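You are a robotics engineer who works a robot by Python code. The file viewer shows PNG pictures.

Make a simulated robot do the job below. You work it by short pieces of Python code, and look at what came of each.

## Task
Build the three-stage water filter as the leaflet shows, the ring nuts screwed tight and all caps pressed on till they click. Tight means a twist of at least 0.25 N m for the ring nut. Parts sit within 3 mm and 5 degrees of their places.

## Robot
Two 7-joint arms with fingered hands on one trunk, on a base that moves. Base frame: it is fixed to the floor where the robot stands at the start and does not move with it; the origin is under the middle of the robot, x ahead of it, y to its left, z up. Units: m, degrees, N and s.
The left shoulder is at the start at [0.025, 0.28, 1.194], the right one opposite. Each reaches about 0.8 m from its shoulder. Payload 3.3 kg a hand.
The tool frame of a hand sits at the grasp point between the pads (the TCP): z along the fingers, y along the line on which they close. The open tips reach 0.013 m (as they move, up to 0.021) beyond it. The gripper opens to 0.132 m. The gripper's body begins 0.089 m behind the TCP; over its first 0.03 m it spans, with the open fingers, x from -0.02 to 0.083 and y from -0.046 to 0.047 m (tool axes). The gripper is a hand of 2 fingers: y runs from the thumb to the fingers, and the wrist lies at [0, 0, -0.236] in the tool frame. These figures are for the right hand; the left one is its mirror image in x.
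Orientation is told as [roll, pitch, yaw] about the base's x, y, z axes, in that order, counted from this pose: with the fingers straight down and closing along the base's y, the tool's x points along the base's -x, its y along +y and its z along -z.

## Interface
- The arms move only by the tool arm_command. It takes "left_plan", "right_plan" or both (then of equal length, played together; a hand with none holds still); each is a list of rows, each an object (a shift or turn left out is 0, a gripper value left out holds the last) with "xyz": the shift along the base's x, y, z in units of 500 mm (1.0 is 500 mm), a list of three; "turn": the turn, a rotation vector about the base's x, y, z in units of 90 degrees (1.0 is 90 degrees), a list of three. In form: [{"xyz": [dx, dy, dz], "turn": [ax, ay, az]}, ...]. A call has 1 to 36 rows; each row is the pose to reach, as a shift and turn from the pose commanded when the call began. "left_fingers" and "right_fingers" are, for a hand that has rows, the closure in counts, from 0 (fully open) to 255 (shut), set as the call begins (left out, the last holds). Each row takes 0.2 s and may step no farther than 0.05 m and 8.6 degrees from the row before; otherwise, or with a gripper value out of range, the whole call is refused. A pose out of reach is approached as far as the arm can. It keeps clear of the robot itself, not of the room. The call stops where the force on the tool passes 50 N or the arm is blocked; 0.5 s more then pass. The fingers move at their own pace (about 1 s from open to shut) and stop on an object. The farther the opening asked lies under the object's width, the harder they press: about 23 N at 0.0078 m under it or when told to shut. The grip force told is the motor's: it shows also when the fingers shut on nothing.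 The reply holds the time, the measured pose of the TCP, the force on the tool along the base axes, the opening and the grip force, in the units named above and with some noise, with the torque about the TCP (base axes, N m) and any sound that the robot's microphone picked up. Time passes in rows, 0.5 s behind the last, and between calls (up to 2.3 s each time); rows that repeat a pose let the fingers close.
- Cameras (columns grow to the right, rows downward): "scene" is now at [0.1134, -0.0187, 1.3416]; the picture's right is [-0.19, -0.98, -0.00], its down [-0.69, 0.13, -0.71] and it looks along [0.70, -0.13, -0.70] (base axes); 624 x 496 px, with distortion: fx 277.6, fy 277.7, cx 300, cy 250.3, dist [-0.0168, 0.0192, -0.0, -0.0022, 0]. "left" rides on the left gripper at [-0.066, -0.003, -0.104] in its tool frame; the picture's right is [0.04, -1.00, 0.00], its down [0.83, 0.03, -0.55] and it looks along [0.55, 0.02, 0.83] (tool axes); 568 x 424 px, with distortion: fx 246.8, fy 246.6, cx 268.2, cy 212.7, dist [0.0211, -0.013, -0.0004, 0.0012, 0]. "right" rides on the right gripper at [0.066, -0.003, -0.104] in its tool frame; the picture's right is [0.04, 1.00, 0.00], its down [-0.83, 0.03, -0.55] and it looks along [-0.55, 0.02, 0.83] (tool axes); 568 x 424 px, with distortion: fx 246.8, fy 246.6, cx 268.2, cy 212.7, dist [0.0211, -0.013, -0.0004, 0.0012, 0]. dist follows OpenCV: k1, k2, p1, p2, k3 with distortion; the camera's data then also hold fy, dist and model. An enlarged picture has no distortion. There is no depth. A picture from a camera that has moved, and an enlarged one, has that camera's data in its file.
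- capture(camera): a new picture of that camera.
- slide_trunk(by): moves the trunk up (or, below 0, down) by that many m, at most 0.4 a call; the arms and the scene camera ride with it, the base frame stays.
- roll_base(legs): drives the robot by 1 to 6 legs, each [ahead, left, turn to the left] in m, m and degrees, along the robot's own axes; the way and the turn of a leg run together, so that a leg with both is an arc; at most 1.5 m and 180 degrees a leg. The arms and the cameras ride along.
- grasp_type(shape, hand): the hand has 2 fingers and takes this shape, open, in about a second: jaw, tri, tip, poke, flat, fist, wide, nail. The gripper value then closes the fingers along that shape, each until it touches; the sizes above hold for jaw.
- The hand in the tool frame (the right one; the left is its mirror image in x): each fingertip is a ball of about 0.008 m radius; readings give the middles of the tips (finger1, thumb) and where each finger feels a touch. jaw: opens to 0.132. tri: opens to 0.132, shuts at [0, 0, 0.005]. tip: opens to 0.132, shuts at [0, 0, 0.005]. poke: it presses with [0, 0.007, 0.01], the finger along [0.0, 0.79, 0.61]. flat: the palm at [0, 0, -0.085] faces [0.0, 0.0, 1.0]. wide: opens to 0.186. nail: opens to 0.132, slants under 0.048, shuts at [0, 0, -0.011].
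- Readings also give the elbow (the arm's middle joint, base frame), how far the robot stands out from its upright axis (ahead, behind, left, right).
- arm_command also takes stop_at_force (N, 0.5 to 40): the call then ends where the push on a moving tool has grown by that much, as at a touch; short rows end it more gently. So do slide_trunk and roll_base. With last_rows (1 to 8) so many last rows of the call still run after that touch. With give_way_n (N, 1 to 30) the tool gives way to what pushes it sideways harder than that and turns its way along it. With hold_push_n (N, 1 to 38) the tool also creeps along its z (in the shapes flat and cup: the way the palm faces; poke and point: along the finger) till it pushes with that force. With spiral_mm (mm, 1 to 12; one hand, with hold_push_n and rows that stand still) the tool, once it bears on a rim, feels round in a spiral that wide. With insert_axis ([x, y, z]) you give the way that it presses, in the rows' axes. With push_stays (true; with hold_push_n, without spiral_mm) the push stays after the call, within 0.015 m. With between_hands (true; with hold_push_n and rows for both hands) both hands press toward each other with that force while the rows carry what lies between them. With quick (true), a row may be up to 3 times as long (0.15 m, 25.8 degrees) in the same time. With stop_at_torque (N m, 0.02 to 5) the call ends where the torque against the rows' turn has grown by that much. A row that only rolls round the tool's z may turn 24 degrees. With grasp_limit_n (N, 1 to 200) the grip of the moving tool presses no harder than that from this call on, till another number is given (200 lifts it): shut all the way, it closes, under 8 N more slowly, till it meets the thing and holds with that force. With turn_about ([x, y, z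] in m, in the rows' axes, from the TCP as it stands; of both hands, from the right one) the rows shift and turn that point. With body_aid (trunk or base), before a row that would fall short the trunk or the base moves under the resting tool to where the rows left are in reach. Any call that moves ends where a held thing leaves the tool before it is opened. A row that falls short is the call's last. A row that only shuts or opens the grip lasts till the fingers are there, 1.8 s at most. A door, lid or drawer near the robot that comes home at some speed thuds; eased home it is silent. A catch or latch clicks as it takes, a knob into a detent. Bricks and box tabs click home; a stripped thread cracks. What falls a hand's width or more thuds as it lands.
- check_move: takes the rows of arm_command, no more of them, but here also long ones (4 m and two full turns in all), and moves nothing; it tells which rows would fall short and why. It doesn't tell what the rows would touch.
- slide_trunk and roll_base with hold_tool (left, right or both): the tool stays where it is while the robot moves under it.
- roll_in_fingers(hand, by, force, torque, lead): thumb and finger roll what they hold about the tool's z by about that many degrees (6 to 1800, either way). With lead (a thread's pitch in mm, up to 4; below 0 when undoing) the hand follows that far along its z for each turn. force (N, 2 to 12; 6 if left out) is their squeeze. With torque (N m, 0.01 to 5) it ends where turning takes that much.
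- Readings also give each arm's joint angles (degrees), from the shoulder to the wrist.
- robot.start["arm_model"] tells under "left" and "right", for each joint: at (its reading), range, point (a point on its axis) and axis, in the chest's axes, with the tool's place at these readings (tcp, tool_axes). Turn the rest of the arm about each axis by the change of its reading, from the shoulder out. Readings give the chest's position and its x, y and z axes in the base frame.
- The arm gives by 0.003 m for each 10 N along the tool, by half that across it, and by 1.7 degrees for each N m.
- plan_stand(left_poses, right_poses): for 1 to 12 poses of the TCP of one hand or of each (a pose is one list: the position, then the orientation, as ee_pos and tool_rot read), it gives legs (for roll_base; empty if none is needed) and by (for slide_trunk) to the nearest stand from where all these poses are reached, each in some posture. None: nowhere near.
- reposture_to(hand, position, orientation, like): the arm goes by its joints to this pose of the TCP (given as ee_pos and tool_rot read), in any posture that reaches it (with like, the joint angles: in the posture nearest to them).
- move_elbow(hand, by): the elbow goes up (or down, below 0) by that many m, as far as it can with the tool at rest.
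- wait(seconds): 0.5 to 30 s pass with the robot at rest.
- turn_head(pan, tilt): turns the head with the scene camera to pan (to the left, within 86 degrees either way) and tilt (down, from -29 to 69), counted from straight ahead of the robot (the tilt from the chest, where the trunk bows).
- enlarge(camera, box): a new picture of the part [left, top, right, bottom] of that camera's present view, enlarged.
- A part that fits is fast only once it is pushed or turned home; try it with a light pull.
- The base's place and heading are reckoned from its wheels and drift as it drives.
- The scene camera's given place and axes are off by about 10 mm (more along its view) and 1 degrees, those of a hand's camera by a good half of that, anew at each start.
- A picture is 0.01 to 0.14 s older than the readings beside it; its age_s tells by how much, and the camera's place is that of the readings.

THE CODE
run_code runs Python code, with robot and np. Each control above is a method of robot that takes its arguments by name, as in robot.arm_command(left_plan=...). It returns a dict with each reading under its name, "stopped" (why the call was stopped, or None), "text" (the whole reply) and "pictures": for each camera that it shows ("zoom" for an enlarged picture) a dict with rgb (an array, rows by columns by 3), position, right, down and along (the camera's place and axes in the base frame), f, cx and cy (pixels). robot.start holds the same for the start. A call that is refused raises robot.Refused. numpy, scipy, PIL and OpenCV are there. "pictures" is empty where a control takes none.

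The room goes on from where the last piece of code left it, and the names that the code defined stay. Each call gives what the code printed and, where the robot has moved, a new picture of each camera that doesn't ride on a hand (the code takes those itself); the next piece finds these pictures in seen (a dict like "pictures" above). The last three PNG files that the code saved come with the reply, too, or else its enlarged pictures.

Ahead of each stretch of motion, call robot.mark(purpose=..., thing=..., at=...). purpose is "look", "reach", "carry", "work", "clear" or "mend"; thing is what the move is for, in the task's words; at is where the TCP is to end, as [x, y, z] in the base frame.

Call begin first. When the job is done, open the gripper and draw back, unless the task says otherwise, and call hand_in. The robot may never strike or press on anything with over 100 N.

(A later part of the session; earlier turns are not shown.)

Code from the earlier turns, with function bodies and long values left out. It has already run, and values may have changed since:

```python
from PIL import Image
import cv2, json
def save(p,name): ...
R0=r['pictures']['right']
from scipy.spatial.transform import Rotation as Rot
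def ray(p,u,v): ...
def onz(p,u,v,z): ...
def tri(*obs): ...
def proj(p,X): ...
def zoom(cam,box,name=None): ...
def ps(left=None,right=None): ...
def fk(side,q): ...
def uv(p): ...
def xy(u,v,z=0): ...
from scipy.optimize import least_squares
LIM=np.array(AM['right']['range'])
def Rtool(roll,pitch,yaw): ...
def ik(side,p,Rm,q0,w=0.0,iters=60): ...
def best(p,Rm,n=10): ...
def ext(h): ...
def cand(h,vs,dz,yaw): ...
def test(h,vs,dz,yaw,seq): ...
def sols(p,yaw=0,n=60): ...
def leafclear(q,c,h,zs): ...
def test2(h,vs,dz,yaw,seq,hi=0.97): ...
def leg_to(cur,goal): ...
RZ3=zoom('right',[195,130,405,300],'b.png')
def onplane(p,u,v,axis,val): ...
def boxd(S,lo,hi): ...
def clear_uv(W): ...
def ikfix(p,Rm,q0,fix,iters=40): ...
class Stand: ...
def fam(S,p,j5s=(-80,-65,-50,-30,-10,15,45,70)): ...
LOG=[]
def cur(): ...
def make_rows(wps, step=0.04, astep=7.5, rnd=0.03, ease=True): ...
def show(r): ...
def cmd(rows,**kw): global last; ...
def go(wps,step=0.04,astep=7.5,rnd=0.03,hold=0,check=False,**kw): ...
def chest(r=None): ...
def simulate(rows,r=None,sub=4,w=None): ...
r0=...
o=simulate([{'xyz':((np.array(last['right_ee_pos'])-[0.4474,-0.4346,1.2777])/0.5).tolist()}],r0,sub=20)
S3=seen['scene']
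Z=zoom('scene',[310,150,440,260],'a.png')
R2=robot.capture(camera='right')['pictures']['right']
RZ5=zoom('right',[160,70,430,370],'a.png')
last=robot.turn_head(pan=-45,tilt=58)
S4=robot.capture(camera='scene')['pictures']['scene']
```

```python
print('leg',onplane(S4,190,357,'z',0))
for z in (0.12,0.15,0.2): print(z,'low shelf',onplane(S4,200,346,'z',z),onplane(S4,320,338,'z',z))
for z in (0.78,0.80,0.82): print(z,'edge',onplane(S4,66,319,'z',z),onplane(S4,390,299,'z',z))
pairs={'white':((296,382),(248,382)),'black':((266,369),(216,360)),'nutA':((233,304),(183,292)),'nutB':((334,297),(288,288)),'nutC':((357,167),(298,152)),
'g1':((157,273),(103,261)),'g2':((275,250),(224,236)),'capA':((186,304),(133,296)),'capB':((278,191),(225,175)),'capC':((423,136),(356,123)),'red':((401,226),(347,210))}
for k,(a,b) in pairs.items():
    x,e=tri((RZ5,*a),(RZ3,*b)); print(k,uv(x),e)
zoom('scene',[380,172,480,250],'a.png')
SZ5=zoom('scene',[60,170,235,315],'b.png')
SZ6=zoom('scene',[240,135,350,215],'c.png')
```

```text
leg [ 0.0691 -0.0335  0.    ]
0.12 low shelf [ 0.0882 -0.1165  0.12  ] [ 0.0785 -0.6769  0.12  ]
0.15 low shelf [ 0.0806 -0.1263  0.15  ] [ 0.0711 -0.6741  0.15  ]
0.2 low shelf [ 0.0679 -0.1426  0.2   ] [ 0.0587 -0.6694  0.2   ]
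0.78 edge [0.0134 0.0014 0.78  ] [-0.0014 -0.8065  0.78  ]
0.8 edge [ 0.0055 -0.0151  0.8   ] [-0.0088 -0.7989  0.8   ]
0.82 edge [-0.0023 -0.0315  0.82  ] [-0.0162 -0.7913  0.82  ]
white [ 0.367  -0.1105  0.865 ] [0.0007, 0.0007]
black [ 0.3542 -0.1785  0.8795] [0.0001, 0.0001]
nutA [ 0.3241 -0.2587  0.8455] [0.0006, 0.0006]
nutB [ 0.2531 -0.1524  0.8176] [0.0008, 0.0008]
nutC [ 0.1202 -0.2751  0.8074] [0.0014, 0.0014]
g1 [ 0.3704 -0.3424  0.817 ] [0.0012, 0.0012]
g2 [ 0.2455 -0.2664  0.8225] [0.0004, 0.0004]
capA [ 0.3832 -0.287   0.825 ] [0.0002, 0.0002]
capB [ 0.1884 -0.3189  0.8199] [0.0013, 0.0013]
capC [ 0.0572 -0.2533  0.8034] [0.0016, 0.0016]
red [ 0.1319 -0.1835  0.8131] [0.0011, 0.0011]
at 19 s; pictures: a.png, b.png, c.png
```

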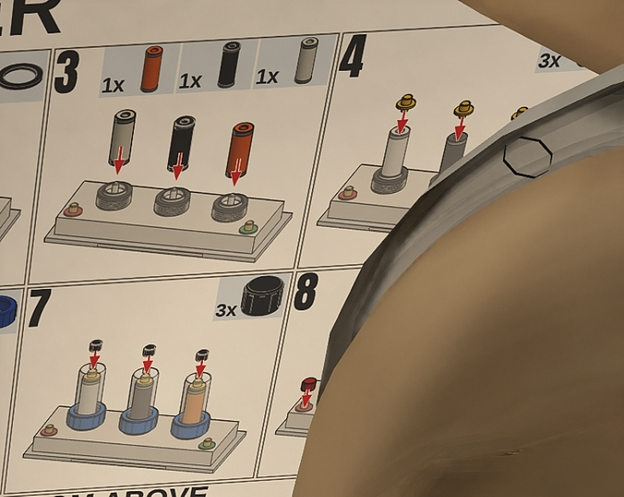

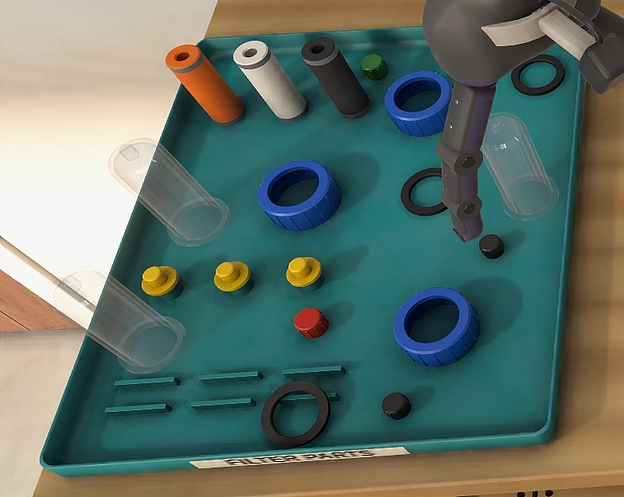

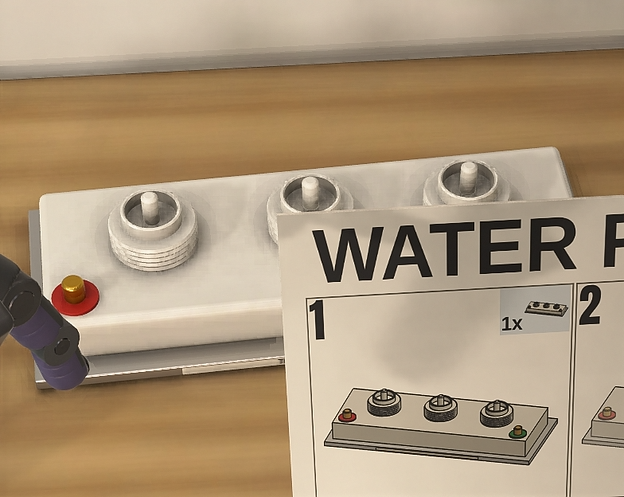

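```python
robot.mark(purpose='reach',thing='sealing rings in the parts tray',at=xy(0.08,-0.13,1.01).tolist())
g=xy(-0.232,-0.555)
leg=leg_to(last['robot x, y, heading'],[g[0],g[1],90]); print(leg,g)
last=robot.roll_base(legs=[leg]); show(last); print(last['robot x, y, heading'],last['chest position'],last['chest axes'],last['stands out'])
R3=robot.capture(camera='right')['pictures']['right']; save(R3,'a.png')
```

```text
[0.05497275800614416, -0.09970490901747911, 44.2] [ 0.2163 -0.4979  0.    ]
t 21.0 pos [ 0.4113 -0.0514  1.0123] rot [-0.1, 0.1, 90.7] F [0.1, 0.0, -0.6] T [-0.01, 0.01, -0.01] gap 0.132 gf 0.0
   q [108.5, 14.9, -124.9, 85.7, -61.1, 19.6, 70.5] elbow uv [ 0.13  -0.285  1.398] stopped None
[0.2204, -0.4943, 90.6] [0.218, -0.4871, 1.3235] [[-0.0101, 0.9999, -0.0088], [-0.9999, -0.0101, 0.0009], [0.0008, 0.0088, 1.0]] [0.516, 0.293, 0.339, 0.407]
at 21 s; pictures: scene, a.png
```

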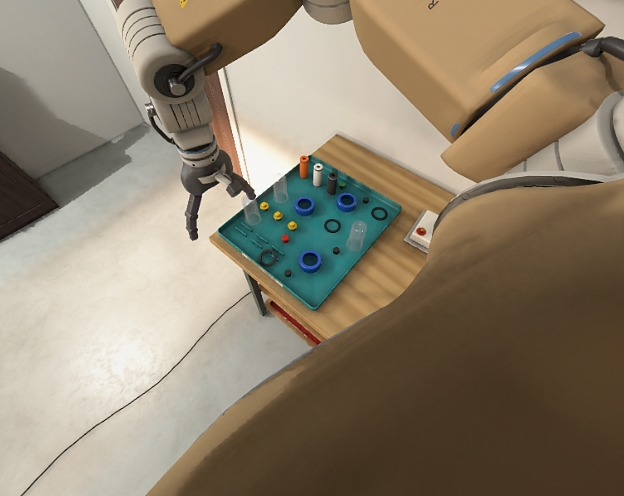

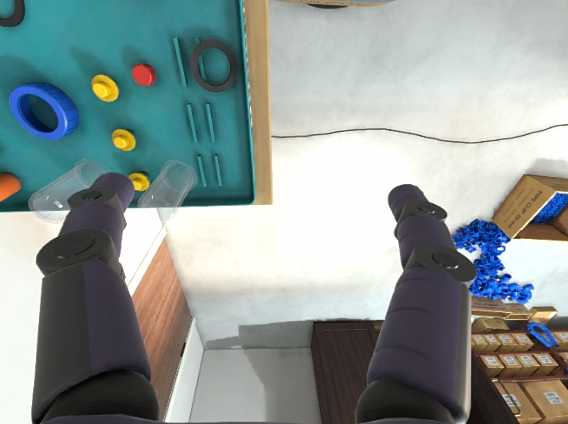

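```python
VIEWS={}
def tiles(cam,name,boxes):
    VIEWS[name]=[zoom(cam,b) for b in boxes]; return VIEWS[name]
A_S=zoom('scene',[210,140,410,315],'a.png')
A_0=zoom('right',[0,0,280,210],'b.png')
def grid(cam,name,x0,y0,x1,y1,w=190):
    W,H=(568,424) if cam!='scene' else (624,496); h=w*H/W
    xs=np.linspace(x0,x1-w,max(1,int(np.ceil((x1-x0-w)/(w*0.6)))+1)); ys=np.linspace(y0,y1-h,max(1,int(np.ceil((y1-y0-h)/(h*0.6)))+1))
    return tiles(cam,name,[[x,y,x+w,y+h] for y in ys for x in xs])
grid('right','v0',0,0,280,212); grid('scene','s0',220,145,410,300,w=104)
wp=[(xy(0.16,-0.21,0.96),45)]
rows=make_rows(wp); o=simulate(rows); print(o[-1])
robot.mark(purpose='reach',thing='middle sealing ring',at=xy(0.25,-0.255,0.81).tolist())
r=go(wp,check=True)
A_1=robot.capture(camera='right')['pictures']['right']; save(A_1,'c.png')
grid('right','v1',0,0,568,300);print(len(VIEWS['v1']))
```

```text
(array([ 105.0726,   45.9042, -128.0814,  103.0268,  -61.0682,    3.8355,  100.4888]), np.float64(2.1652124359854566e-14), array([0.0019, 0.2339, 0.2263]), array([ 0.2631, -0.3574,  1.3631]))
t 23.0 pos [ 0.5703 -0.1154  0.9596] rot [0.0, 0.0, 44.6] F [0.0, -0.6, -0.5] T [0.02, 0.0, -0.02] gap 0.132 gf 0.1
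   q [103.2, 46.6, -124.6, 102.5, -63.7, 3.3, 99.8] elbow uv [ 0.267 -0.36   1.358] stopped None
   > right joints allow a turn about the tool's z of: [70.0, -270.0]
15
at 23 s; pictures: scene, a.png, b.png, c.png
```

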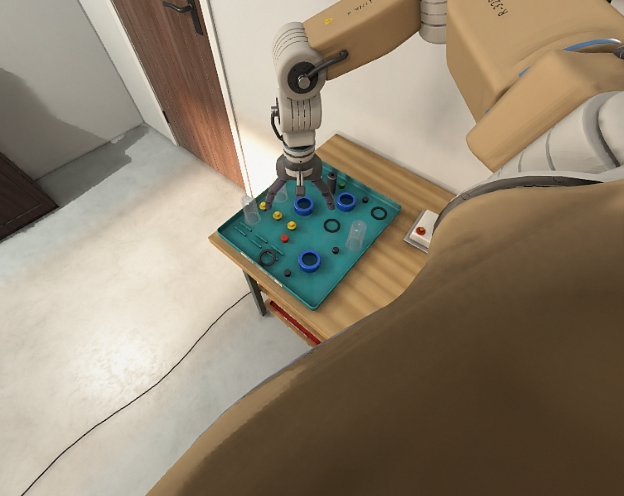

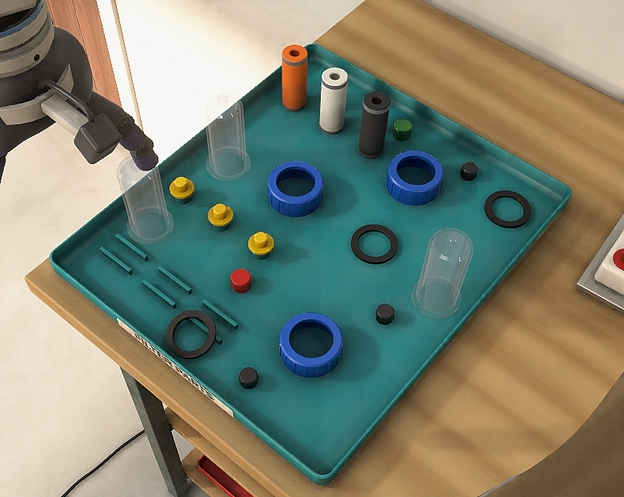

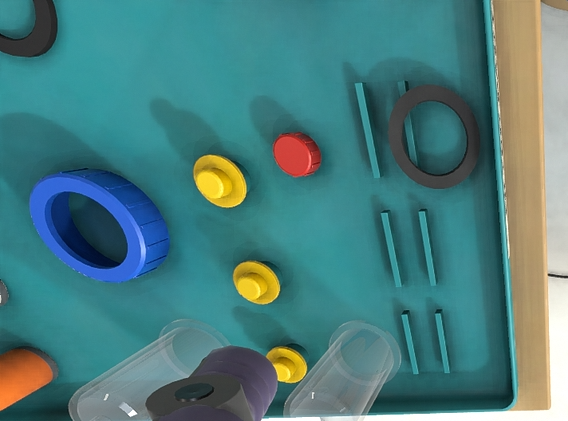

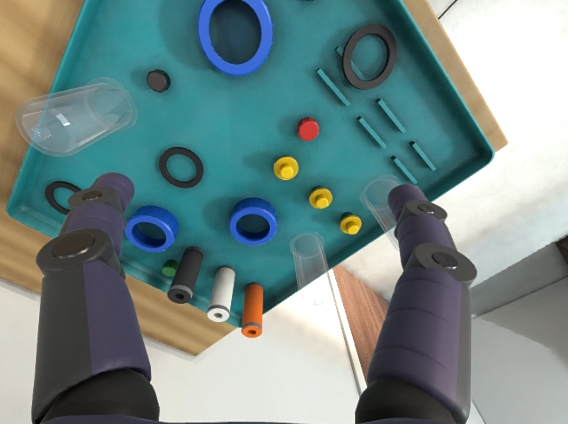

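```python
B_1=zoom('right',[130,0,420,216],'a.png')
B_2=zoom('right',[110,170,340,342],'b.png')
obs={'nutB':[(A_S,295,181),(A_0,85,228),(A_1,253,223)],'nutA':[(A_S,415,170),(A_1,150,230)],'nutC':[(A_S,311,336),(A_1,235,34)],
'g2':[(A_S,374,243),(A_1,181,167)],'g3':[(A_S,191,333),(A_0,434,137),(A_1,370,56)],'red':[(A_S,241,276),(A_0,295,155),(A_1,308,130)],
'y2':[(A_S,261,237),(A_0,210,183),(A_1,285,172)],'y1':[(A_S,220,209),(A_0,249,288),(A_1,322,201)],'y0':[(A_S,181,182),(A_0,282,371),(A_1,353,228)],
'capB':[(A_S,386,310),(A_1,157,82)],'orange':[(A_S,294,51),(A_1,252,332)],'white':[(A_S,334,75),(A_1,218,316)],'black':[(A_S,376,99),(A_1,180,295)]}
for k,o in obs.items():
    x,e=tri(*o); print(k,x,uv(x),e)
    if len(o)==3: x,e=tri(*o[1:]); print('      hand only',x,e)
```

```text
nutB [ 0.6519 -0.0517  0.8417] [ 0.2471 -0.1559  0.8417] [0.0048, 0.0019, 0.0058]
      hand only [ 0.654  -0.051   0.8351] [0.0035, 0.0035]
nutA [ 0.7489 -0.127   0.841 ] [ 0.3359 -0.2408  0.841 ] [0.0062, 0.0062]
nutC [ 0.5376 -0.187   0.8418] [ 0.1196 -0.2787  0.8418] [0.0004, 0.0004]
g2 [ 0.6613 -0.1513  0.8288] [ 0.2463 -0.256   0.8288] [0.0023, 0.0023]
g3 [ 0.4681 -0.1009  0.8229] [ 0.0593 -0.1859  0.8229] [0.0009, 0.0015, 0.0021]
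      hand only [ 0.4678 -0.1006  0.8192] [0.0015, 0.0015]
red [ 0.5414 -0.0892  0.8269] [ 0.1334 -0.1819  0.8269] [0.0024, 0.0022, 0.0024]
      hand only [ 0.5425 -0.0882  0.8185] [0.0011, 0.0011]
y2 [ 0.5828 -0.075   0.8372] [ 0.1761 -0.172   0.8372] [0.0025, 0.0016, 0.0027]
      hand only [ 0.5851 -0.074   0.8295] [0.0011, 0.0011]
y1 [ 0.577  -0.0213  0.8371] [ 0.1759 -0.118   0.8371] [0.003, 0.0014, 0.0038]
      hand only [ 0.5781 -0.02    0.8317] [0.0022, 0.0022]
y0 [0.5731 0.0345 0.8342] [ 0.1777 -0.0621  0.8342] [0.0036, 0.0007, 0.0033]
      hand only [0.5733 0.0353 0.8303] [0.0015, 0.0015]
capB [ 0.6121 -0.2112  0.8289] [ 0.1911 -0.3105  0.8289] [0.0017, 0.0017]
orange [0.7883 0.0845 0.8501] [ 0.3968 -0.0344  0.8501] [0.0016, 0.0016]
white [0.7777 0.0118 0.8654] [ 0.3789 -0.1057  0.8654] [0.003, 0.003]
black [ 0.7734 -0.0513  0.873 ] [ 0.3681 -0.168   0.873 ] [0.0047, 0.0047]
at 23 s; pictures: a.png, b.png
```

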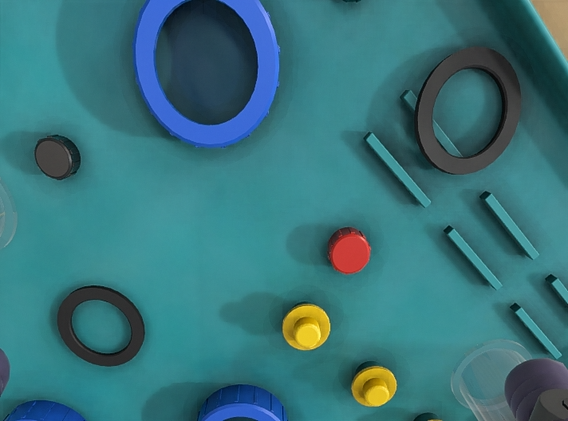

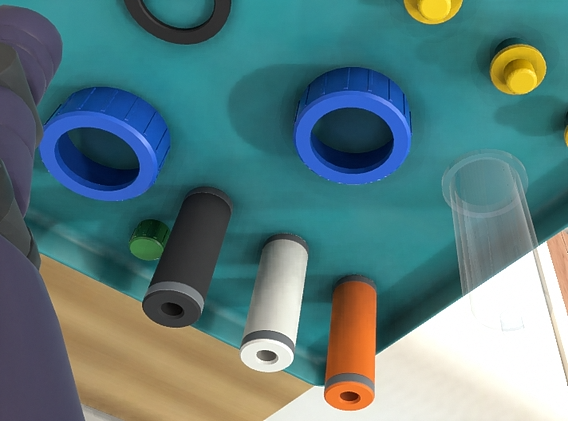

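```python
def height(p,base_uv,top_uv,z0):
    b=onz(p,*base_uv,z0); o,d=ray(p,*top_uv)
    t=((b-o)[:2]@d[:2])/(d[:2]@d[:2]); return b,(o+t*d)[2]-z0
print('bowl3',height(A_S,(437,297),(449,240),0.815))
print('bowl2',height(B_2,(484,183),(498,305),0.808))
print('black',height(A_S,(371,150),(376,99),0.815),height(B_2,(209,204),(173,310),0.808))
print('gasket OD',np.linalg.norm(onz(B_1,57,322,0.81)-onz(B_1,145,330,0.81)),'ID',np.linalg.norm(onz(B_1,71,323,0.81)-onz(B_1,131,329,0.81)))
wp=[(np.array([0.655,-0.148,0.925]),-35)]
rows=make_rows(wp); 
for o in simulate(rows): print(o[0].round(0),o[2].round(3),o[3].round(3))
# how does the real arm share the motion out?
for a,b in zip(LOG[:-1],LOG[1:]):
    print(a['right_joint angles'],b['right_joint angles'])
o=simulate([{'xyz':((np.array(LOG[1]['right_ee_pos'])-LOG[0]['right_ee_pos'])/0.5).tolist()}],LOG[0],sub=20); print(o[-1][0])
```

```text
bowl3 (array([ 0.668 , -0.2314,  0.815 ]), np.float64(0.08894091470456955))
bowl2 (array([0.6382, 0.0343, 0.808 ]), np.float64(0.08110474830924497))
black (array([ 0.7646, -0.0576,  0.815 ]), np.float64(0.0733798716686691)) (array([ 0.7627, -0.0598,  0.808 ]), np.float64(0.07204178932315286))
gasket OD 0.048794606227852165 ID 0.033239175646391325
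[ 103.   48. -124.  103.  -64.    3.  103.] [0.013 0.235 0.221] [ 0.269 -0.363  1.352]
[ 102.   49. -124.  102.  -64.    2.  109.] [0.016 0.235 0.219] [ 0.274 -0.368  1.349]
[ 102.   50. -124.  102.  -64.    2.  115.] [0.019 0.235 0.218] [ 0.279 -0.374  1.346]
[ 101.   52. -124.  102.  -64.    1.  121.] [0.022 0.235 0.216] [ 0.283 -0.379  1.343]
[ 100.   53. -123.  102.  -64.    1.  126.] [0.025 0.235 0.215] [ 0.288 -0.385  1.34 ]
[ 100.   55. -123.  102.  -64.    0.  132.] [0.028 0.235 0.213] [ 0.292 -0.39   1.337]
[  99.   56. -123.  101.  -64.   -0.  138.] [0.031 0.235 0.211] [ 0.295 -0.396  1.334]
[  98.   57. -122.  101.  -64.   -1.  143.] [0.034 0.235 0.21 ] [ 0.299 -0.401  1.331]
[  98.   59. -122.  101.  -64.   -1.  149.] [0.037 0.235 0.208] [ 0.303 -0.407  1.328]
[  97.   60. -122.  100.  -64.   -1.  154.] [0.039 0.235 0.206] [ 0.306 -0.412  1.326]
[  96.   61. -121.  100.  -64.   -1.  160.] [0.041 0.235 0.205] [ 0.309 -0.417  1.323]
[  96.   62. -121.   99.  -64.   -2.  162.] [0.042 0.235 0.204] [ 0.31  -0.42   1.322]
[132.7, 20.0, -120.1, 104.2, -66.9, 34.8, 80.8] [108.5, 14.9, -124.9, 85.7, -61.1, 19.5, 70.4]
[108.5, 14.9, -124.9, 85.7, -61.1, 19.5, 70.4] [103.2, 46.6, -124.6, 102.5, -63.7, 3.3, 99.8]
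[ 111.0323   13.5205 -130.0086   86.8904  -55.9719   21.7838   72.9011]
at 23 s; pictures: none, as the robot has not moved
```

```python
from scipy.ndimage import map_coordinates, gaussian_filter
CAL={'right':np.zeros(6),'scene':np.zeros(6),'left':np.zeros(6)}
def fix(p,cal):
    M=np.stack([p['right'],p['down'],p['along']],1); u_,_,vt=np.linalg.svd(M); M=u_@vt
    M2=M@Rot.from_rotvec(cal[3:]).as_matrix(); q=dict(p)
    q['position']=np.array(p['position'])+M@cal[:3]; q['right'],q['down'],q['along']=M2.T
    return q
def circ(c,r,a): return np.array(c)+r*np.stack([np.cos(a),np.sin(a),0*a],1)
CH={'B':[0,0,1.],'G':[0,1.,0],'R':[1.,0,0],'Y':[0.7,0.3,-1],'RG':[1,-1.,0],'L':[.33,.34,.33],'BG':[0,-1.,1],'GR':[-1.,1,0]}
def edges(p,c,r,ch,pol,side='all',w=6,n=72,thr=2.0,sig=1.0,mask=None):
    a=np.linspace(0,2*np.pi,n,endpoint=False); X=circ(c,r,a)
    v=(np.array(c)-p['position'])[:2]; v/=np.linalg.norm(v)+1e-9; s=np.cos(a)*v[0]+np.sin(a)*v[1]
    if side=='far': a=a[s>0.15]
    elif side=='near': a=a[s<-0.15]
    if mask is not None: a=a[mask(a)]
    if len(a)==0: return np.zeros((0,2))
    x=proj(p,circ(c,r,a)); x2=proj(p,circ(c,r,a+0.01)); t=x2-x; t/=np.linalg.norm(t,axis=1)[:,None]; nn=np.stack([t[:,1],-t[:,0]],1)
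    nn*=np.sign(np.sum(nn*(proj(p,circ(c,r*1.05,a))-x),1))[:,None]
    im=gaussian_filter(p['rgb'].astype(float)@np.array(CH[ch]),sig); H,W=im.shape
    s=np.arange(-w-1,w+1.01,0.25); out=[]
    for xi,ni in zip(x,nn):
        if not (w+2<xi[0]<W-w-3 and w+2<xi[1]<H-w-3): continue
        pr=map_coordinates(im,[xi[1]+s*ni[1],xi[0]+s*ni[0]],order=1)
        g=(pr[8:]-pr[:-8])/2; g=np.abs(g) if pol==0 else g*pol; k=np.argmax(g)
        if g[k]<thr or k==0 or k==len(g)-1: continue
        lo,hi=max(0,k-4),min(len(g),k+5); ww=np.clip(g[lo:hi]-0.6*g[k],0,None)
        out.append(xi+ni*(ww@s[4:-4][lo:hi])/ww.sum())
    return np.array(out).reshape(-1,2)
def resid(p,pts,c,r):
    d=((pts[:,0:1]-p['cx'])/p['f'])*p['right']+((pts[:,1:2]-p['cy'])/p['f'])*p['down']+p['along']
    X=p['position']+d*((c[2]-p['position'][2])/d[:,2:3]); e=X[:,:2]-c[:2]; a=np.arctan2(e[:,1],e[:,0])
    x=proj(p,circ(c,r,a)); t=proj(p,circ(c,r,a+0.01))-x; t/=np.linalg.norm(t,axis=1)[:,None]
    return ((pts-x)[:,0]*t[:,1]-(pts-x)[:,1]*t[:,0])
def draw(p,circles=(),pts=(),name=None,scale=1,marks=()):
    im=np.ascontiguousarray(cv2.resize(p['rgb'],None,fx=scale,fy=scale,interpolation=cv2.INTER_CUBIC))
    S_=lambda x:tuple(int(round(v)) for v in ((np.array(x)+0.5)*scale-0.5))
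    for c,r in circles:
        for x in proj(p,circ(c,r,np.linspace(0,2*np.pi,60))):
            if np.all(np.abs(x)<5000): cv2.circle(im,S_(x),0 if scale==1 else 1,(0,255,0),-1)
    for P_ in pts:
        for x in P_: cv2.circle(im,S_(x),1,(255,0,0),-1)
    for X in marks: cv2.drawMarker(im,S_(proj(p,X)[0]),(255,0,255),cv2.MARKER_CROSS,12,1)
    if name: Image.fromarray(im).save(name)
    return im
def pick_tile(view,c,cam):
    best=None
    for p in VIEWS[view]:
        q=fix(p,CAL[cam])
        if (np.array(c)-q['position'])@q['along']<0.02: continue
        x=proj(q,c)[0]; H,W=p['rgb'].shape[:2]; m=max(abs(x[0]/W-0.5),abs(x[1]/H-0.5))
        if m<0.5 and (best is None or m<best[0]): best=(m,p)
    return best and best[1]
# coarse adjustment from hand-picked points
camof=lambda p:'scene' if p['rgb'].shape[1]==624 else 'right'
names=list(obs); X0=np.array([tri(*obs[k])[0] for k in names])
def f(x):
    cal={'right':x[:6],'scene':x[6:12]}; X=x[12:].reshape(-1,3); out=[]
    for k,P_ in zip(names,X):
        for p,u_,v_ in obs[k]: out+=list((proj(fix(p,cal[camof(p)]),P_)[0]-[u_,v_])/1.5)
    return np.r_[out,x[:3]/0.005,x[3:6]/0.008,x[6:9]/0.01,x[9:12]/0.015]
s=least_squares(f,np.r_[np.zeros(12),X0.ravel()],x_scale=0.01,loss='soft_l1')
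print(s.x[:12],np.abs(s.fun).max(),np.sqrt(np.mean(s.fun**2)))
CAL['right']=s.x[:6];CAL['scene']=s.x[6:12]; PT=dict(zip(names,s.x[12:].reshape(-1,3)))
for k in PT: print(k,PT[k])
```

```text
[ 0.0031  0.0008  0.0008 -0.0042  0.0025  0.0018  0.0005  0.0005 -0.0011 -0.0072 -0.0058  0.0087] 1.8093889109425163 0.38010978364927284
nutB [ 0.6539 -0.0461  0.8333]
nutA [ 0.7554 -0.122   0.8275]
nutC [ 0.5366 -0.1839  0.8274]
g2 [ 0.6685 -0.1456  0.8081]
g3 [ 0.4649 -0.0968  0.8145]
red [ 0.5403 -0.0846  0.816 ]
y2 [ 0.5827 -0.0706  0.8278]
y1 [ 0.5768 -0.0154  0.829 ]
y0 [0.5716 0.0399 0.8283]
capB [ 0.614  -0.2092  0.8136]
orange [0.7547 0.0563 0.8779]
white [ 0.753  -0.0038  0.884 ]
black [ 0.764  -0.0538  0.8765]
at 23 s; pictures: none, as the robot has not moved
```

```python
FE={}
for k in ('nutA','nutB','nutC'): FE[k]=dict(c=PT[k].copy(),r=0.0205,rk='nutin',ch='B',pol=1,side='all',zk='nut')
FE['g2o']=dict(c=PT['g2'].copy(),r=0.024,rk='go',ch='G',pol=1,side='far',zk='g',ck='g2')
FE['g2i']=dict(c=PT['g2'].copy(),r=0.0168,rk='gi',ch='G',pol=-1,side='near',zk='g',ck='g2')
for k in ('y0','y1','y2'): FE[k]=dict(c=PT[k]-[0,0,0.008],r=0.0125,rk='yf',ch='Y',pol=-1,side='far',zk='yf')
FE['red']=dict(c=PT['red'].copy(),r=0.009,rk='red',ch='RG',pol=-1,side='far',zk='red')
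for k,ch in (('orange','R'),('white','L')): FE[k]=dict(c=PT[k].copy(),r=0.005,rk='hole',ch=ch,pol=1,side='all',zk='cart')
VC={'v0':'right','v1':'right','s0':'scene'}
def collect(w,views=None,skip=()):
    E=[]
    for vn in (views or VC):
        cam=VC[vn]
        for k,fe in FE.items():
            if (vn,k) in skip: continue
            p=pick_tile(vn,fe['c'],cam)
            if p is None: continue
            pts=edges(fix(p,CAL[cam]),fe['c'],fe['r'],fe['ch'],fe['pol'],fe['side'],w=w,n=48,thr=3)
            if len(pts)>=8: E.append((vn,k,p,pts))
    return E
def ba(E,viewsig=(0.0003,0.0007),verbose=True):
    cks=sorted({fe.get('ck',k) for k,fe in FE.items()}); rks=sorted({fe['rk'] for fe in FE.values()}); zks=sorted({fe['zk'] for fe in FE.values()}); vs=sorted({e[0] for e in E})
    x0=list(CAL['right'])+list(CAL['scene'])
    for c in cks: x0+=list([fe['c'][:2] for k,fe in FE.items() if fe.get('ck',k)==c][0])
    for c in rks: x0.append([fe['r'] for fe in FE.values() if fe['rk']==c][0])
    for c in zks: x0.append(np.mean([fe['c'][2] for fe in FE.values() if fe['zk']==c]))
    nb=len(x0); x0=np.r_[x0,np.zeros(6*len(vs))]
    def un(x,k):
        fe=FE[k]; i=12+2*cks.index(fe.get('ck',k)); j=12+2*len(cks)
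        return np.array([x[i],x[i+1],x[j+len(rks)+zks.index(fe['zk'])]]),x[j+rks.index(fe['rk'])]
    def f(x,split=False):
        cal={'right':x[:6],'scene':x[6:12]}; out=[]
        for vn,k,p,pts in E:
            i=nb+6*vs.index(vn); out.append(resid(fix(p,cal[VC[vn]]+x[i:i+6]),pts,*un(x,k))/np.sqrt(len(pts)/8)/0.4)
        if split: return out
        dv=x[nb:].reshape(-1,6)
        return np.concatenate(out+[x[:3]/0.005,x[3:6]/0.008,x[6:9]/0.01,x[9:12]/0.015,dv[:,:3].ravel()/viewsig[0],dv[:,3:].ravel()/viewsig[1],(x[12:nb]-x0[12:nb])/0.02])
    s=least_squares(f,x0,x_scale=0.003,loss='soft_l1',max_nfev=25); x=s.x
    CAL['right']=x[:6].copy();CAL['scene']=x[6:12].copy()
    for k in FE: FE[k]['c'],FE[k]['r']=un(x,k)
    if verbose:
        sd=np.sqrt(np.diag(np.linalg.inv(s.jac.T@s.jac)))
        print('cal',x[:12]*1000,'\n sd',sd[:12]*1000)
        print([(e[0],e[1],len(e[3]),round(float(np.median(np.abs(o))*np.sqrt(len(e[3])/8)*0.4),2)) for e,o in zip(E,f(x,True))])
        for k,fe in FE.items(): print(k,fe['c'],round(fe['r'],4))
        print(dict(zip(vs,(x[nb:].reshape(-1,6)*1000).round(2))))
    return x
def sheet(E,name):
    ims=[]
    for vn,k,p,pts in E:
        q=fix(p,CAL[VC[vn]]); im=draw(q,[(FE[k]['c'],FE[k]['r'])],[pts]); x=proj(q,circ(FE[k]['c'],FE[k]['r'],np.linspace(0,6.28,20)))
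        c=x.mean(0); h=max(20,int(np.ptp(x,axis=0).max()*0.75)); im=cv2.getRectSubPix(im,(2*h,2*h),tuple(map(float,c))); im=cv2.resize(im,(170,170),interpolation=cv2.INTER_AREA)
        cv2.putText(im,vn+k,(2,12),0,0.45,(255,255,255),1); ims.append(im)
    while len(ims)%7: ims.append(np.zeros_like(ims[0]))
    Image.fromarray(np.vstack([np.hstack(ims[i:i+7]) for i in range(0,len(ims),7)])).save(name)
E=collect(8); ba(E,verbose=False); E=collect(3); ba(E); sheet(E,'a.png')
```

```text
cal [  2.4597   2.0208   5.135    0.3859   0.9027  -0.3821  -4.3173  -4.4846  -6.6915 -13.1159   2.5455   3.4072] 
 sd [1.2893 3.246  4.6368 1.7399 3.9619 5.6198 2.1347 3.0696 6.6418 1.8234 3.9944 5.7841]
[('v0', 'nutB', 37, 0.17), ('v0', 'y0', 13, 0.11), ('v0', 'y1', 22, 0.12), ('v0', 'y2', 21, 0.17), ('v0', 'red', 22, 0.18), ('v1', 'nutA', 48, 0.1), ('v1', 'nutB', 48, 0.08), ('v1', 'nutC', 42, 0.29), ('v1', 'g2o', 22, 0.13), ('v1', 'g2i', 22, 0.13), ('v1', 'y0', 17, 0.22), ('v1', 'y1', 22, 0.14), ('v1', 'y2', 22, 0.09), ('v1', 'red', 21, 0.25), ('s0', 'nutA', 45, 0.11), ('s0', 'nutB', 45, 0.16), ('s0', 'nutC', 46, 0.19), ('s0', 'g2o', 22, 0.16), ('s0', 'g2i', 22, 0.15), ('s0', 'y0', 22, 0.39), ('s0', 'y1', 21, 0.35), ('s0', 'y2', 22, 0.14), ('s0', 'red', 22, 0.16), ('s0', 'white', 48, 0.27)]
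nutA [ 0.7655 -0.1186  0.8216] 0.0206
nutB [ 0.663  -0.0394  0.8216] 0.0206
nutC [ 0.539  -0.1838  0.8216] 0.0206
g2o [ 0.6752 -0.1434  0.8016] 0.0244
g2i [ 0.6752 -0.1434  0.8016] 0.0172
y0 [0.5755 0.0436 0.8147] 0.0129
y1 [ 0.5804 -0.012   0.8147] 0.0129
y2 [ 0.5853 -0.0678  0.8147] 0.0129
red [ 0.5434 -0.0823  0.8109] 0.0102
orange [0.7558 0.0576 0.8838] 0.0052
white [ 0.7545 -0.0045  0.8838] 0.0052
{'s0': array([-0.  , -0.  , -0.01, -0.02,  0.01,  0.01]), 'v0': array([ 0.01, -0.02,  0.01, -0.21, -0.02,  0.44]), 'v1': array([-0.  ,  0.03, -0.  ,  0.22,  0.03, -0.44])}
at 23 s; pictures: a.png
```

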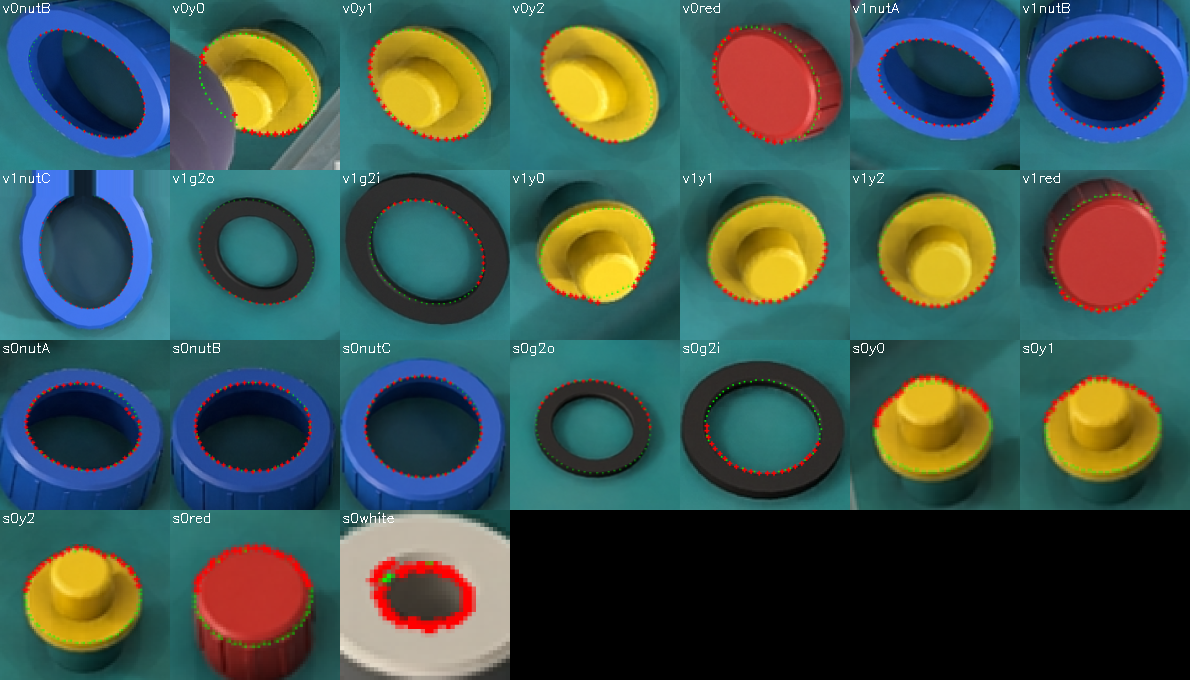

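```python
robot.mark(purpose='reach',thing='middle sealing ring',at=[0.673,-0.144,0.805])
last=robot.grasp_type(shape='nail',hand='right'); show(last)
r=go([([0.66,-0.14,0.925],-15),([0.673,-0.144,0.885],-30)],check=True,right_fingers=135)
print(r['right_fingertips'])
A_2=robot.capture(camera='right')['pictures']['right']; save(A_2,'a.png')
grid('right','v2',0,0,568,424); VC['v2']='right'
```

```text
t 23.9 pos [ 0.5707 -0.1152  0.9591] rot [0.1, 0.0, 44.7] F [0.6, 0.3, 0.2] T [0.0, -0.01, -0.02] gap 0.132 gf 0.1
   q [103.2, 46.8, -124.6, 102.6, -63.5, 3.1, 99.6] elbow uv [ 0.265 -0.362  1.354] stopped None
t 27.2 pos [ 0.6717 -0.143   0.8851] rot [0.0, -0.1, -29.9] F [0.0, 1.1, -0.3] T [0.0, -0.02, -0.05] gap 0.0624 gf 0.2
   q [86.8, 60.5, -118.3, 90.9, -58.7, -2.4, 150.7] elbow uv [ 0.304 -0.413  1.302] stopped None
   > right joints allow a turn about the tool's z of: [20.0, -330.0]
[[-0.0001, 0.0389, -0.0016], [0.0004, -0.0405, -0.002]]
at 27 s; pictures: scene, a.png
```

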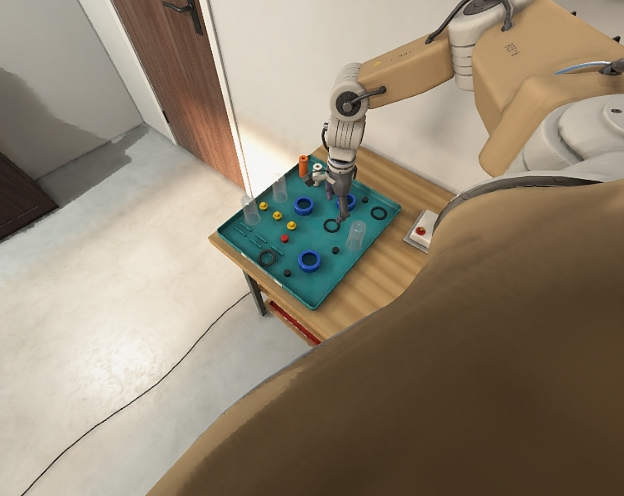

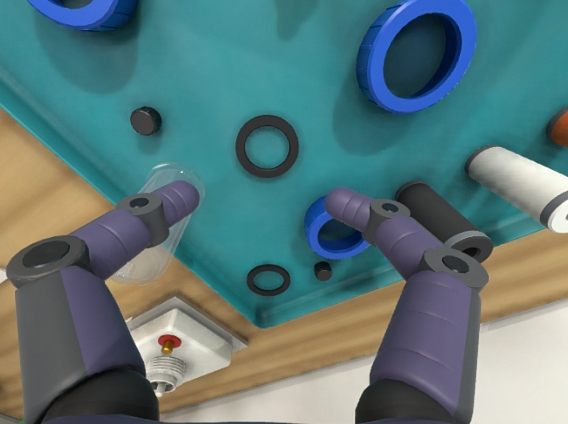

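```python
for k in ('orange','white'): FE.pop(k)
def seed(p,u_,v_,z): return onz(fix(p,CAL[camof(p)]),u_,v_,z)
g1=seed(A_2,268,280,0.803); g1s=seed(A_S,507,207,0.803); print(g1,g1s, seed(A_2,267,146,0.803),seed(A_2,420,64,0.8216),seed(A_2,340,236,0.8216))
FE['g1o']=dict(c=g1.copy(),r=0.0244,rk='go',ch='G',pol=1,side='far',zk='g',ck='g1')
FE['g1i']=dict(c=g1.copy(),r=0.0172,rk='gi',ch='G',pol=-1,side='near',zk='g',ck='g1')
SK={('v0','y0'),('s0','y0'),('s0','y1'),('s0','y2'),('v1','y0'),('v1','g1o'),('v1','g1i')}
E=collect(14,skip=SK); sheet(E,'a.png')
```

```text
[ 0.8047 -0.2092  0.803 ] [ 0.81   -0.2115  0.803 ] [ 0.6727 -0.1413  0.803 ] [ 0.6656 -0.0395  0.8216] [ 0.7653 -0.1194  0.8216]
at 27 s; pictures: a.png
```

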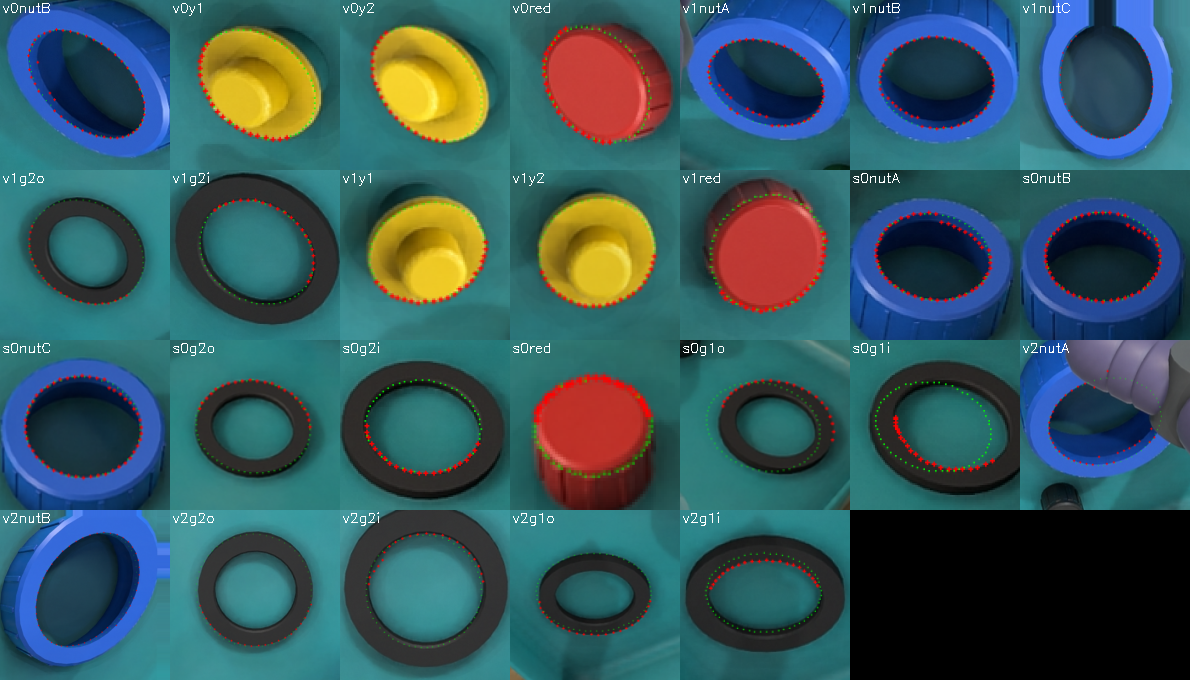

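```python
ba(E,verbose=False); E=collect(3,skip=SK); ba(E)
def toolpose(p):
    # tool pose that belongs to a right-hand picture (from the nominal mount)
    M=np.stack([p['right'],p['down'],p['along']],1); u_,_,vt=np.linalg.svd(M); M=u_@vt
    R=M@MC.T; return np.array(p['position'])-R@TC,R
Rt=Rtool(*robot.start['right_tool_rot']); MCs=[];TCs=[]
for p,rd in ((R0,robot.start),(A_2,last),(A_1,LOG[2]),(R2,LOG[1])):
    Rt=Rtool(*rd['right_tool_rot']); MCs.append(Rt.T@np.stack([p['right'],p['down'],p['along']],1)); TCs.append(Rt.T@(p['position']-np.array(rd['right_ee_pos'])))
print(np.array(TCs)); MC=Rot.from_matrix(np.array(MCs)).mean().as_matrix(); TC=np.mean(TCs,0); print(MC,[np.degrees(Rot.from_matrix(m@MC.T).as_rotvec()) for m in MCs])
def tipsdraw(p,name,tips=None,rad=0.008,extra=()):
    q=fix(p,CAL['right']); t,R=toolpose(p); im=draw(q,extra)
    for x in (tips if tips is not None else last['right_fingertips']):
        X=t+R@np.array(x); d=X-q['position']; n=np.linalg.norm(d); d/=n
        a=np.cross(d,[1,0,0]);a/=np.linalg.norm(a);b=np.cross(d,a)
        for an in np.linspace(0,6.28,50):
            y=proj(q,X+rad*(np.cos(an)*a+np.sin(an)*b))[0]; cv2.circle(im,(int(round(y[0])),int(round(y[1]))),0,(255,255,0),-1)
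    Image.fromarray(im).save(name)
Z=zoom('right',[150,100,380,250]); tipsdraw(Z,'a.png',extra=[(FE['g2o']['c'],FE['g2o']['r'])])
```

```text
cal [ 2.3536  1.8511  4.1958 -3.5365  0.9254  0.0962 -1.8073 -2.2643 -7.7341 -9.4071 -1.087   7.1367] 
 sd [0.595  2.8388 4.2609 1.6159 2.4001 3.1656 1.9003 3.0106 4.8902 1.9946 2.6504 3.2782]
[('v0', 'nutB', 48, 0.12), ('v0', 'y1', 22, 0.13), ('v0', 'y2', 21, 0.2), ('v0', 'red', 22, 0.14), ('v1', 'nutA', 48, 0.1), ('v1', 'nutB', 47, 0.1), ('v1', 'nutC', 42, 0.49), ('v1', 'g2o', 22, 0.19), ('v1', 'g2i', 22, 0.06), ('v1', 'y1', 22, 0.09), ('v1', 'y2', 22, 0.06), ('v1', 'red', 22, 0.31), ('s0', 'nutA', 45, 0.18), ('s0', 'nutB', 45, 0.08), ('s0', 'nutC', 46, 0.2), ('s0', 'g2o', 22, 0.24), ('s0', 'g2i', 22, 0.14), ('s0', 'red', 22, 0.24), ('s0', 'g1o', 22, 0.22), ('s0', 'g1i', 22, 0.23), ('v2', 'nutA', 31, 0.08), ('v2', 'nutB', 46, 0.39), ('v2', 'g2o', 22, 0.16), ('v2', 'g2i', 20, 0.12), ('v2', 'g1o', 22, 0.19), ('v2', 'g1i', 22, 0.35)]
nutA [ 0.7659 -0.1184  0.8222] 0.0207
nutB [ 0.6636 -0.0389  0.8222] 0.0207
nutC [ 0.5389 -0.1835  0.8222] 0.0207
g2o [ 0.6756 -0.1431  0.8017] 0.0246
g2i [ 0.6756 -0.1431  0.8017] 0.0172
y0 [0.5755 0.0436 0.8153] 0.013
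y1 [ 0.5806 -0.0115  0.8153] 0.013
y2 [ 0.5854 -0.0674  0.8153] 0.013
red [ 0.5434 -0.0819  0.8119] 0.0103
g1o [ 0.8107 -0.2123  0.8017] 0.0246
g1i [ 0.8107 -0.2123  0.8017] 0.0172
{'s0': array([-0.  , -0.  , -0.01, -0.02, -0.  ,  0.01]), 'v0': array([-0.03, -0.03, -0.08,  0.1 ,  0.18, -0.18]), 'v1': array([0.09, 0.07, 0.02, 0.76, 0.41, 0.84]), 'v2': array([-0.05, -0.04,  0.06, -1.56, -0.77, -0.43])}
[[ 0.0658 -0.0036 -0.1045]
 [ 0.0656 -0.0025 -0.1043]
 [ 0.0661 -0.0027 -0.1049]
 [ 0.0663 -0.0025 -0.1044]]
[[ 0.0416 -0.8326 -0.5523]
 [ 0.9991  0.0345  0.0231]
 [-0.0002 -0.5528  0.8333]] [array([-0.0457,  0.0387,  0.105 ]), array([-0.0282,  0.0001,  0.0187]), array([ 0.0889,  0.0408, -0.0736]), array([-0.0151, -0.0796, -0.0501])]
at 27 s; pictures: a.png
```

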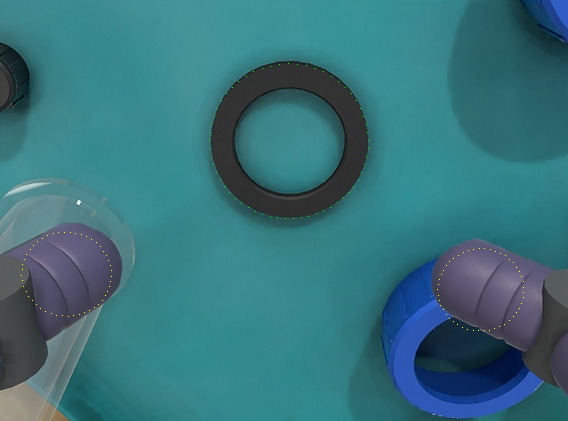

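```python
def tipfit(p,tip,arc,rad=0.0083,w=14):
    q=fix(p,CAL['right']); t,R=toolpose(p); X=t+R@np.array(tip)
    d=X-q['position']; n=np.linalg.norm(d); d/=n
    a=np.cross(q['down'],d);a/=np.linalg.norm(a);b=np.cross(d,a); c=proj(q,X)[0]
    im=gaussian_filter(p['rgb'].astype(float)@np.array([1,-1.,0]),1.0); pts=[]
    for an in np.radians(np.linspace(*arc,30)):
        x=proj(q,X+rad*(np.cos(an)*a+np.sin(an)*b))[0]; ni=(x-c)/np.linalg.norm(x-c); s=np.arange(-w,w,0.25)
        pr=map_coordinates(im,[x[1]+s*ni[1],x[0]+s*ni[0]],order=1); g=-(pr[8:]-pr[:-8]); k=np.argmax(g); pts.append(x+ni*s[k+4])
    D=np.array([ray(q,*x)[1] for x in pts])
    def f(y): dd=d+y[0]*a+y[1]*b; dd/=np.linalg.norm(dd); return (np.arccos(D@dd)-y[2])*p['f']
    s=least_squares(f,[0,0,rad/n],loss='soft_l1',f_scale=0.5); dd=d+s.x[0]*a+s.x[1]*b; dd/=np.linalg.norm(dd)
    return R.T@(q['position']-t),R.T@dd,s.x[2],np.median(np.abs(s.fun)),np.array(pts)
ft=[[0,0.0389,-0.0018],[0.0002,-0.0403,-0.0018]]
Za=zoom('right',[150,155,245,226]); Zb=zoom('right',[300,165,395,236])
ims=[]
for p,tip,arc in ((Za,ft[1],(-110,50)),(Zb,ft[0],(170,290))):
    o,d,ang,e,pts=tipfit(p,tip,arc,w=30); X=o+d*(tip[0]-o[0])/d[0]; print(X,'radius',ang*np.linalg.norm(X-o),e, 'at r=8mm:',o+d*0.008/ang)
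    ims.append(draw(p,pts=[pts]))
Image.fromarray(np.hstack(ims)).save('a.png')
```

```text
[ 0.0002 -0.0397  0.0006] radius 0.008724393996113942 0.9681561896825668 at r=8mm: [ 0.0053 -0.0365 -0.008 ]
[0.     0.0384 0.001 ] radius 0.008269807600586293 0.956385470681782 at r=8mm: [ 0.002   0.0371 -0.0024]
at 27 s; pictures: a.png
```

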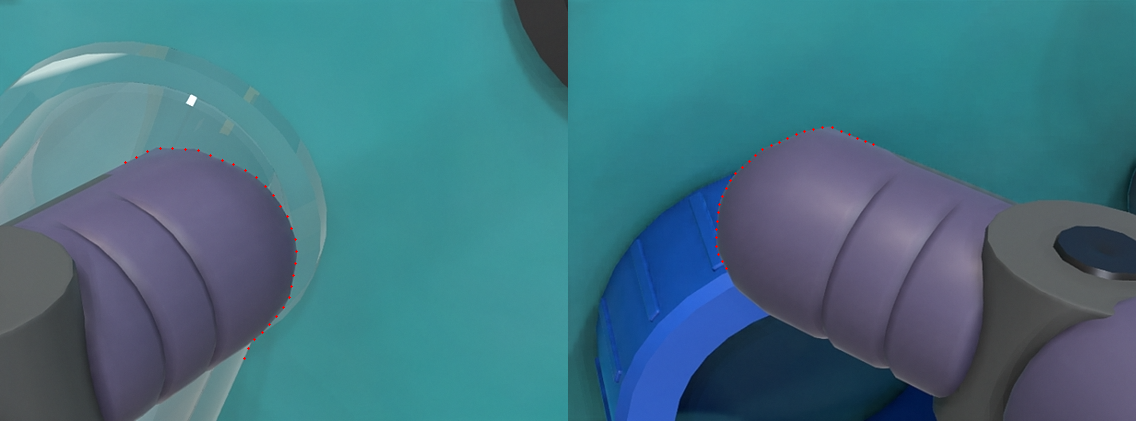

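```python
def tipmid(yaw): return Rtool(0,0,yaw)@np.array([0,-0.0007,0])
c=FE['g2o']['c']; yaw=-30; T=np.r_[c[:2],0]-tipmid(yaw)
r=go([([T[0],T[1],0.84],yaw),([T[0],T[1],0.813],yaw)],step=0.025)
A_3=robot.capture(camera='right')['pictures']['right']
grid('right','v3',100,80,470,380); VC['v3']='right'
Z=zoom('right',[150,120,380,290]); tipsdraw(Z,'a.png',extra=[(FE['g2o']['c'],FE['g2o']['r']),(FE['g2i']['c'],FE['g2i']['r'])])
print(toolpose(A_3))
```

```text
t 28.5 pos [ 0.6758 -0.1421  0.814 ] rot [0.0, -0.1, -29.9] F [0.3, 0.3, -0.4] T [-0.01, 0.01, 0.02] gap 0.0624 gf 0.0
   q [74.4, 54.1, -118.4, 77.9, -47.8, -1.4, 146.3] elbow uv [ 0.285 -0.398  1.255] stopped None
   > right joints allow a turn about the tool's z of: [30.0, -330.0]
(array([ 0.6751, -0.143 ,  0.8133]), array([[-0.8661,  0.4999,  0.0019],
       [ 0.4999,  0.8661, -0.0014],
       [-0.0024, -0.0003, -1.    ]]))
at 28 s; pictures: scene, a.png
```

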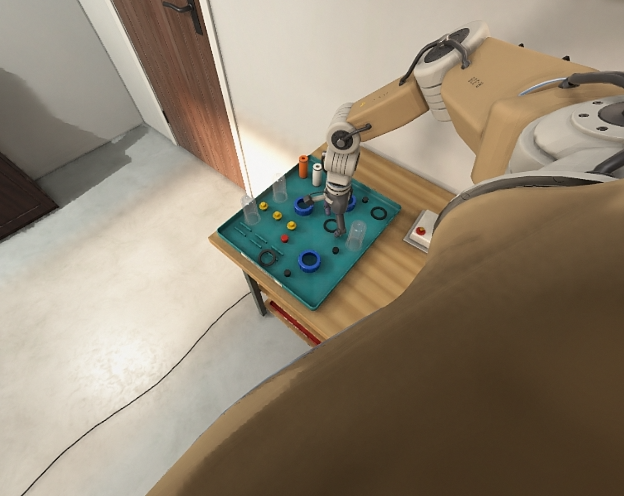

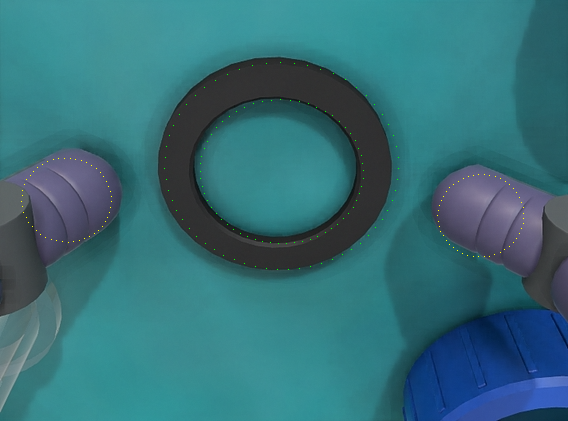

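```python
for i in range(4):
    p=robot.capture(camera='right')['pictures']['right']; print(toolpose(p)[0],p['along'],p['age_s'])
print([toolpose(p)[0] for p in VIEWS['v3']][:4])
def fitc(p,c,r,ch,pol,side,free='xy',ws=(12,4,2),cam='right',**kw):
    q=fix(p,CAL[cam]); c=np.array(c,float)
    for w in ws:
        pts=edges(q,c,r,ch,pol,side,w=w,**kw)
        def un(x): return c+np.array([x[0],x[1],x[2] if 'z' in free else 0]), r+(x[3] if 'r' in free else 0)
        s=least_squares(lambda x:np.r_[resid(q,pts,*un(x)),x*10],np.zeros(4),x_scale=0.001,loss='soft_l1',f_scale=0.5); c,r=un(s.x)
    return c,r,np.median(np.abs(s.fun[:-4])),pts
for v in ('v1','v2','v3'):
    p=pick_tile(v,FE['g2o']['c'],'right')
    print(v,fitc(p,FE['g2o']['c'],0.0246,'G',1,'far')[:3],fitc(p,FE['g2i']['c'],0.0172,'G',-1,'near')[:3])
for l in LOG[-2:]: print(l['chest position'],l['chest axes'],l['robot x, y, heading'])
```

```text
[ 0.6751 -0.143   0.8133] [ 0.4915 -0.2573 -0.832 ] 0.037
[ 0.6751 -0.143   0.8133] [ 0.4915 -0.2573 -0.832 ] 0.037
[ 0.6751 -0.143   0.8133] [ 0.4915 -0.2573 -0.832 ] 0.037
[ 0.6751 -0.143   0.8133] [ 0.4915 -0.2573 -0.832 ] 0.037
[array([ 0.6751, -0.143 ,  0.8133]), array([ 0.6751, -0.143 ,  0.8133]), array([ 0.6751, -0.143 ,  0.8133]), array([ 0.6751, -0.143 ,  0.8133])]
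v1 (array([ 0.676 , -0.1431,  0.8017]), 0.0246, np.float64(0.14665834107983208)) (array([ 0.6759, -0.1431,  0.8017]), 0.0172, np.float64(0.08082308886027398))
v2 (array([ 0.6753, -0.1428,  0.8017]), 0.0246, np.float64(0.20670633113777143)) (array([ 0.6754, -0.1427,  0.8017]), 0.0172, np.float64(0.07645721129355493))
v3 (array([ 0.6751, -0.1445,  0.8017]), 0.0246, np.float64(0.11560179990886252)) (array([ 0.6748, -0.1442,  0.8017]), 0.0172, np.float64(0.1735704716175704))
[0.2197, -0.4878, 1.3217] [[-0.0088, 0.9999, -0.0081], [-1.0, -0.0088, 0.002], [0.0019, 0.0081, 1.0]] [0.2204, -0.4944, 90.5]
[0.2196, -0.4878, 1.3217] [[-0.0088, 0.9999, -0.0081], [-1.0, -0.0088, 0.002], [0.0019, 0.0081, 1.0]] [0.2204, -0.4944, 90.5]
at 28 s; pictures: none, as the robot has not moved
```

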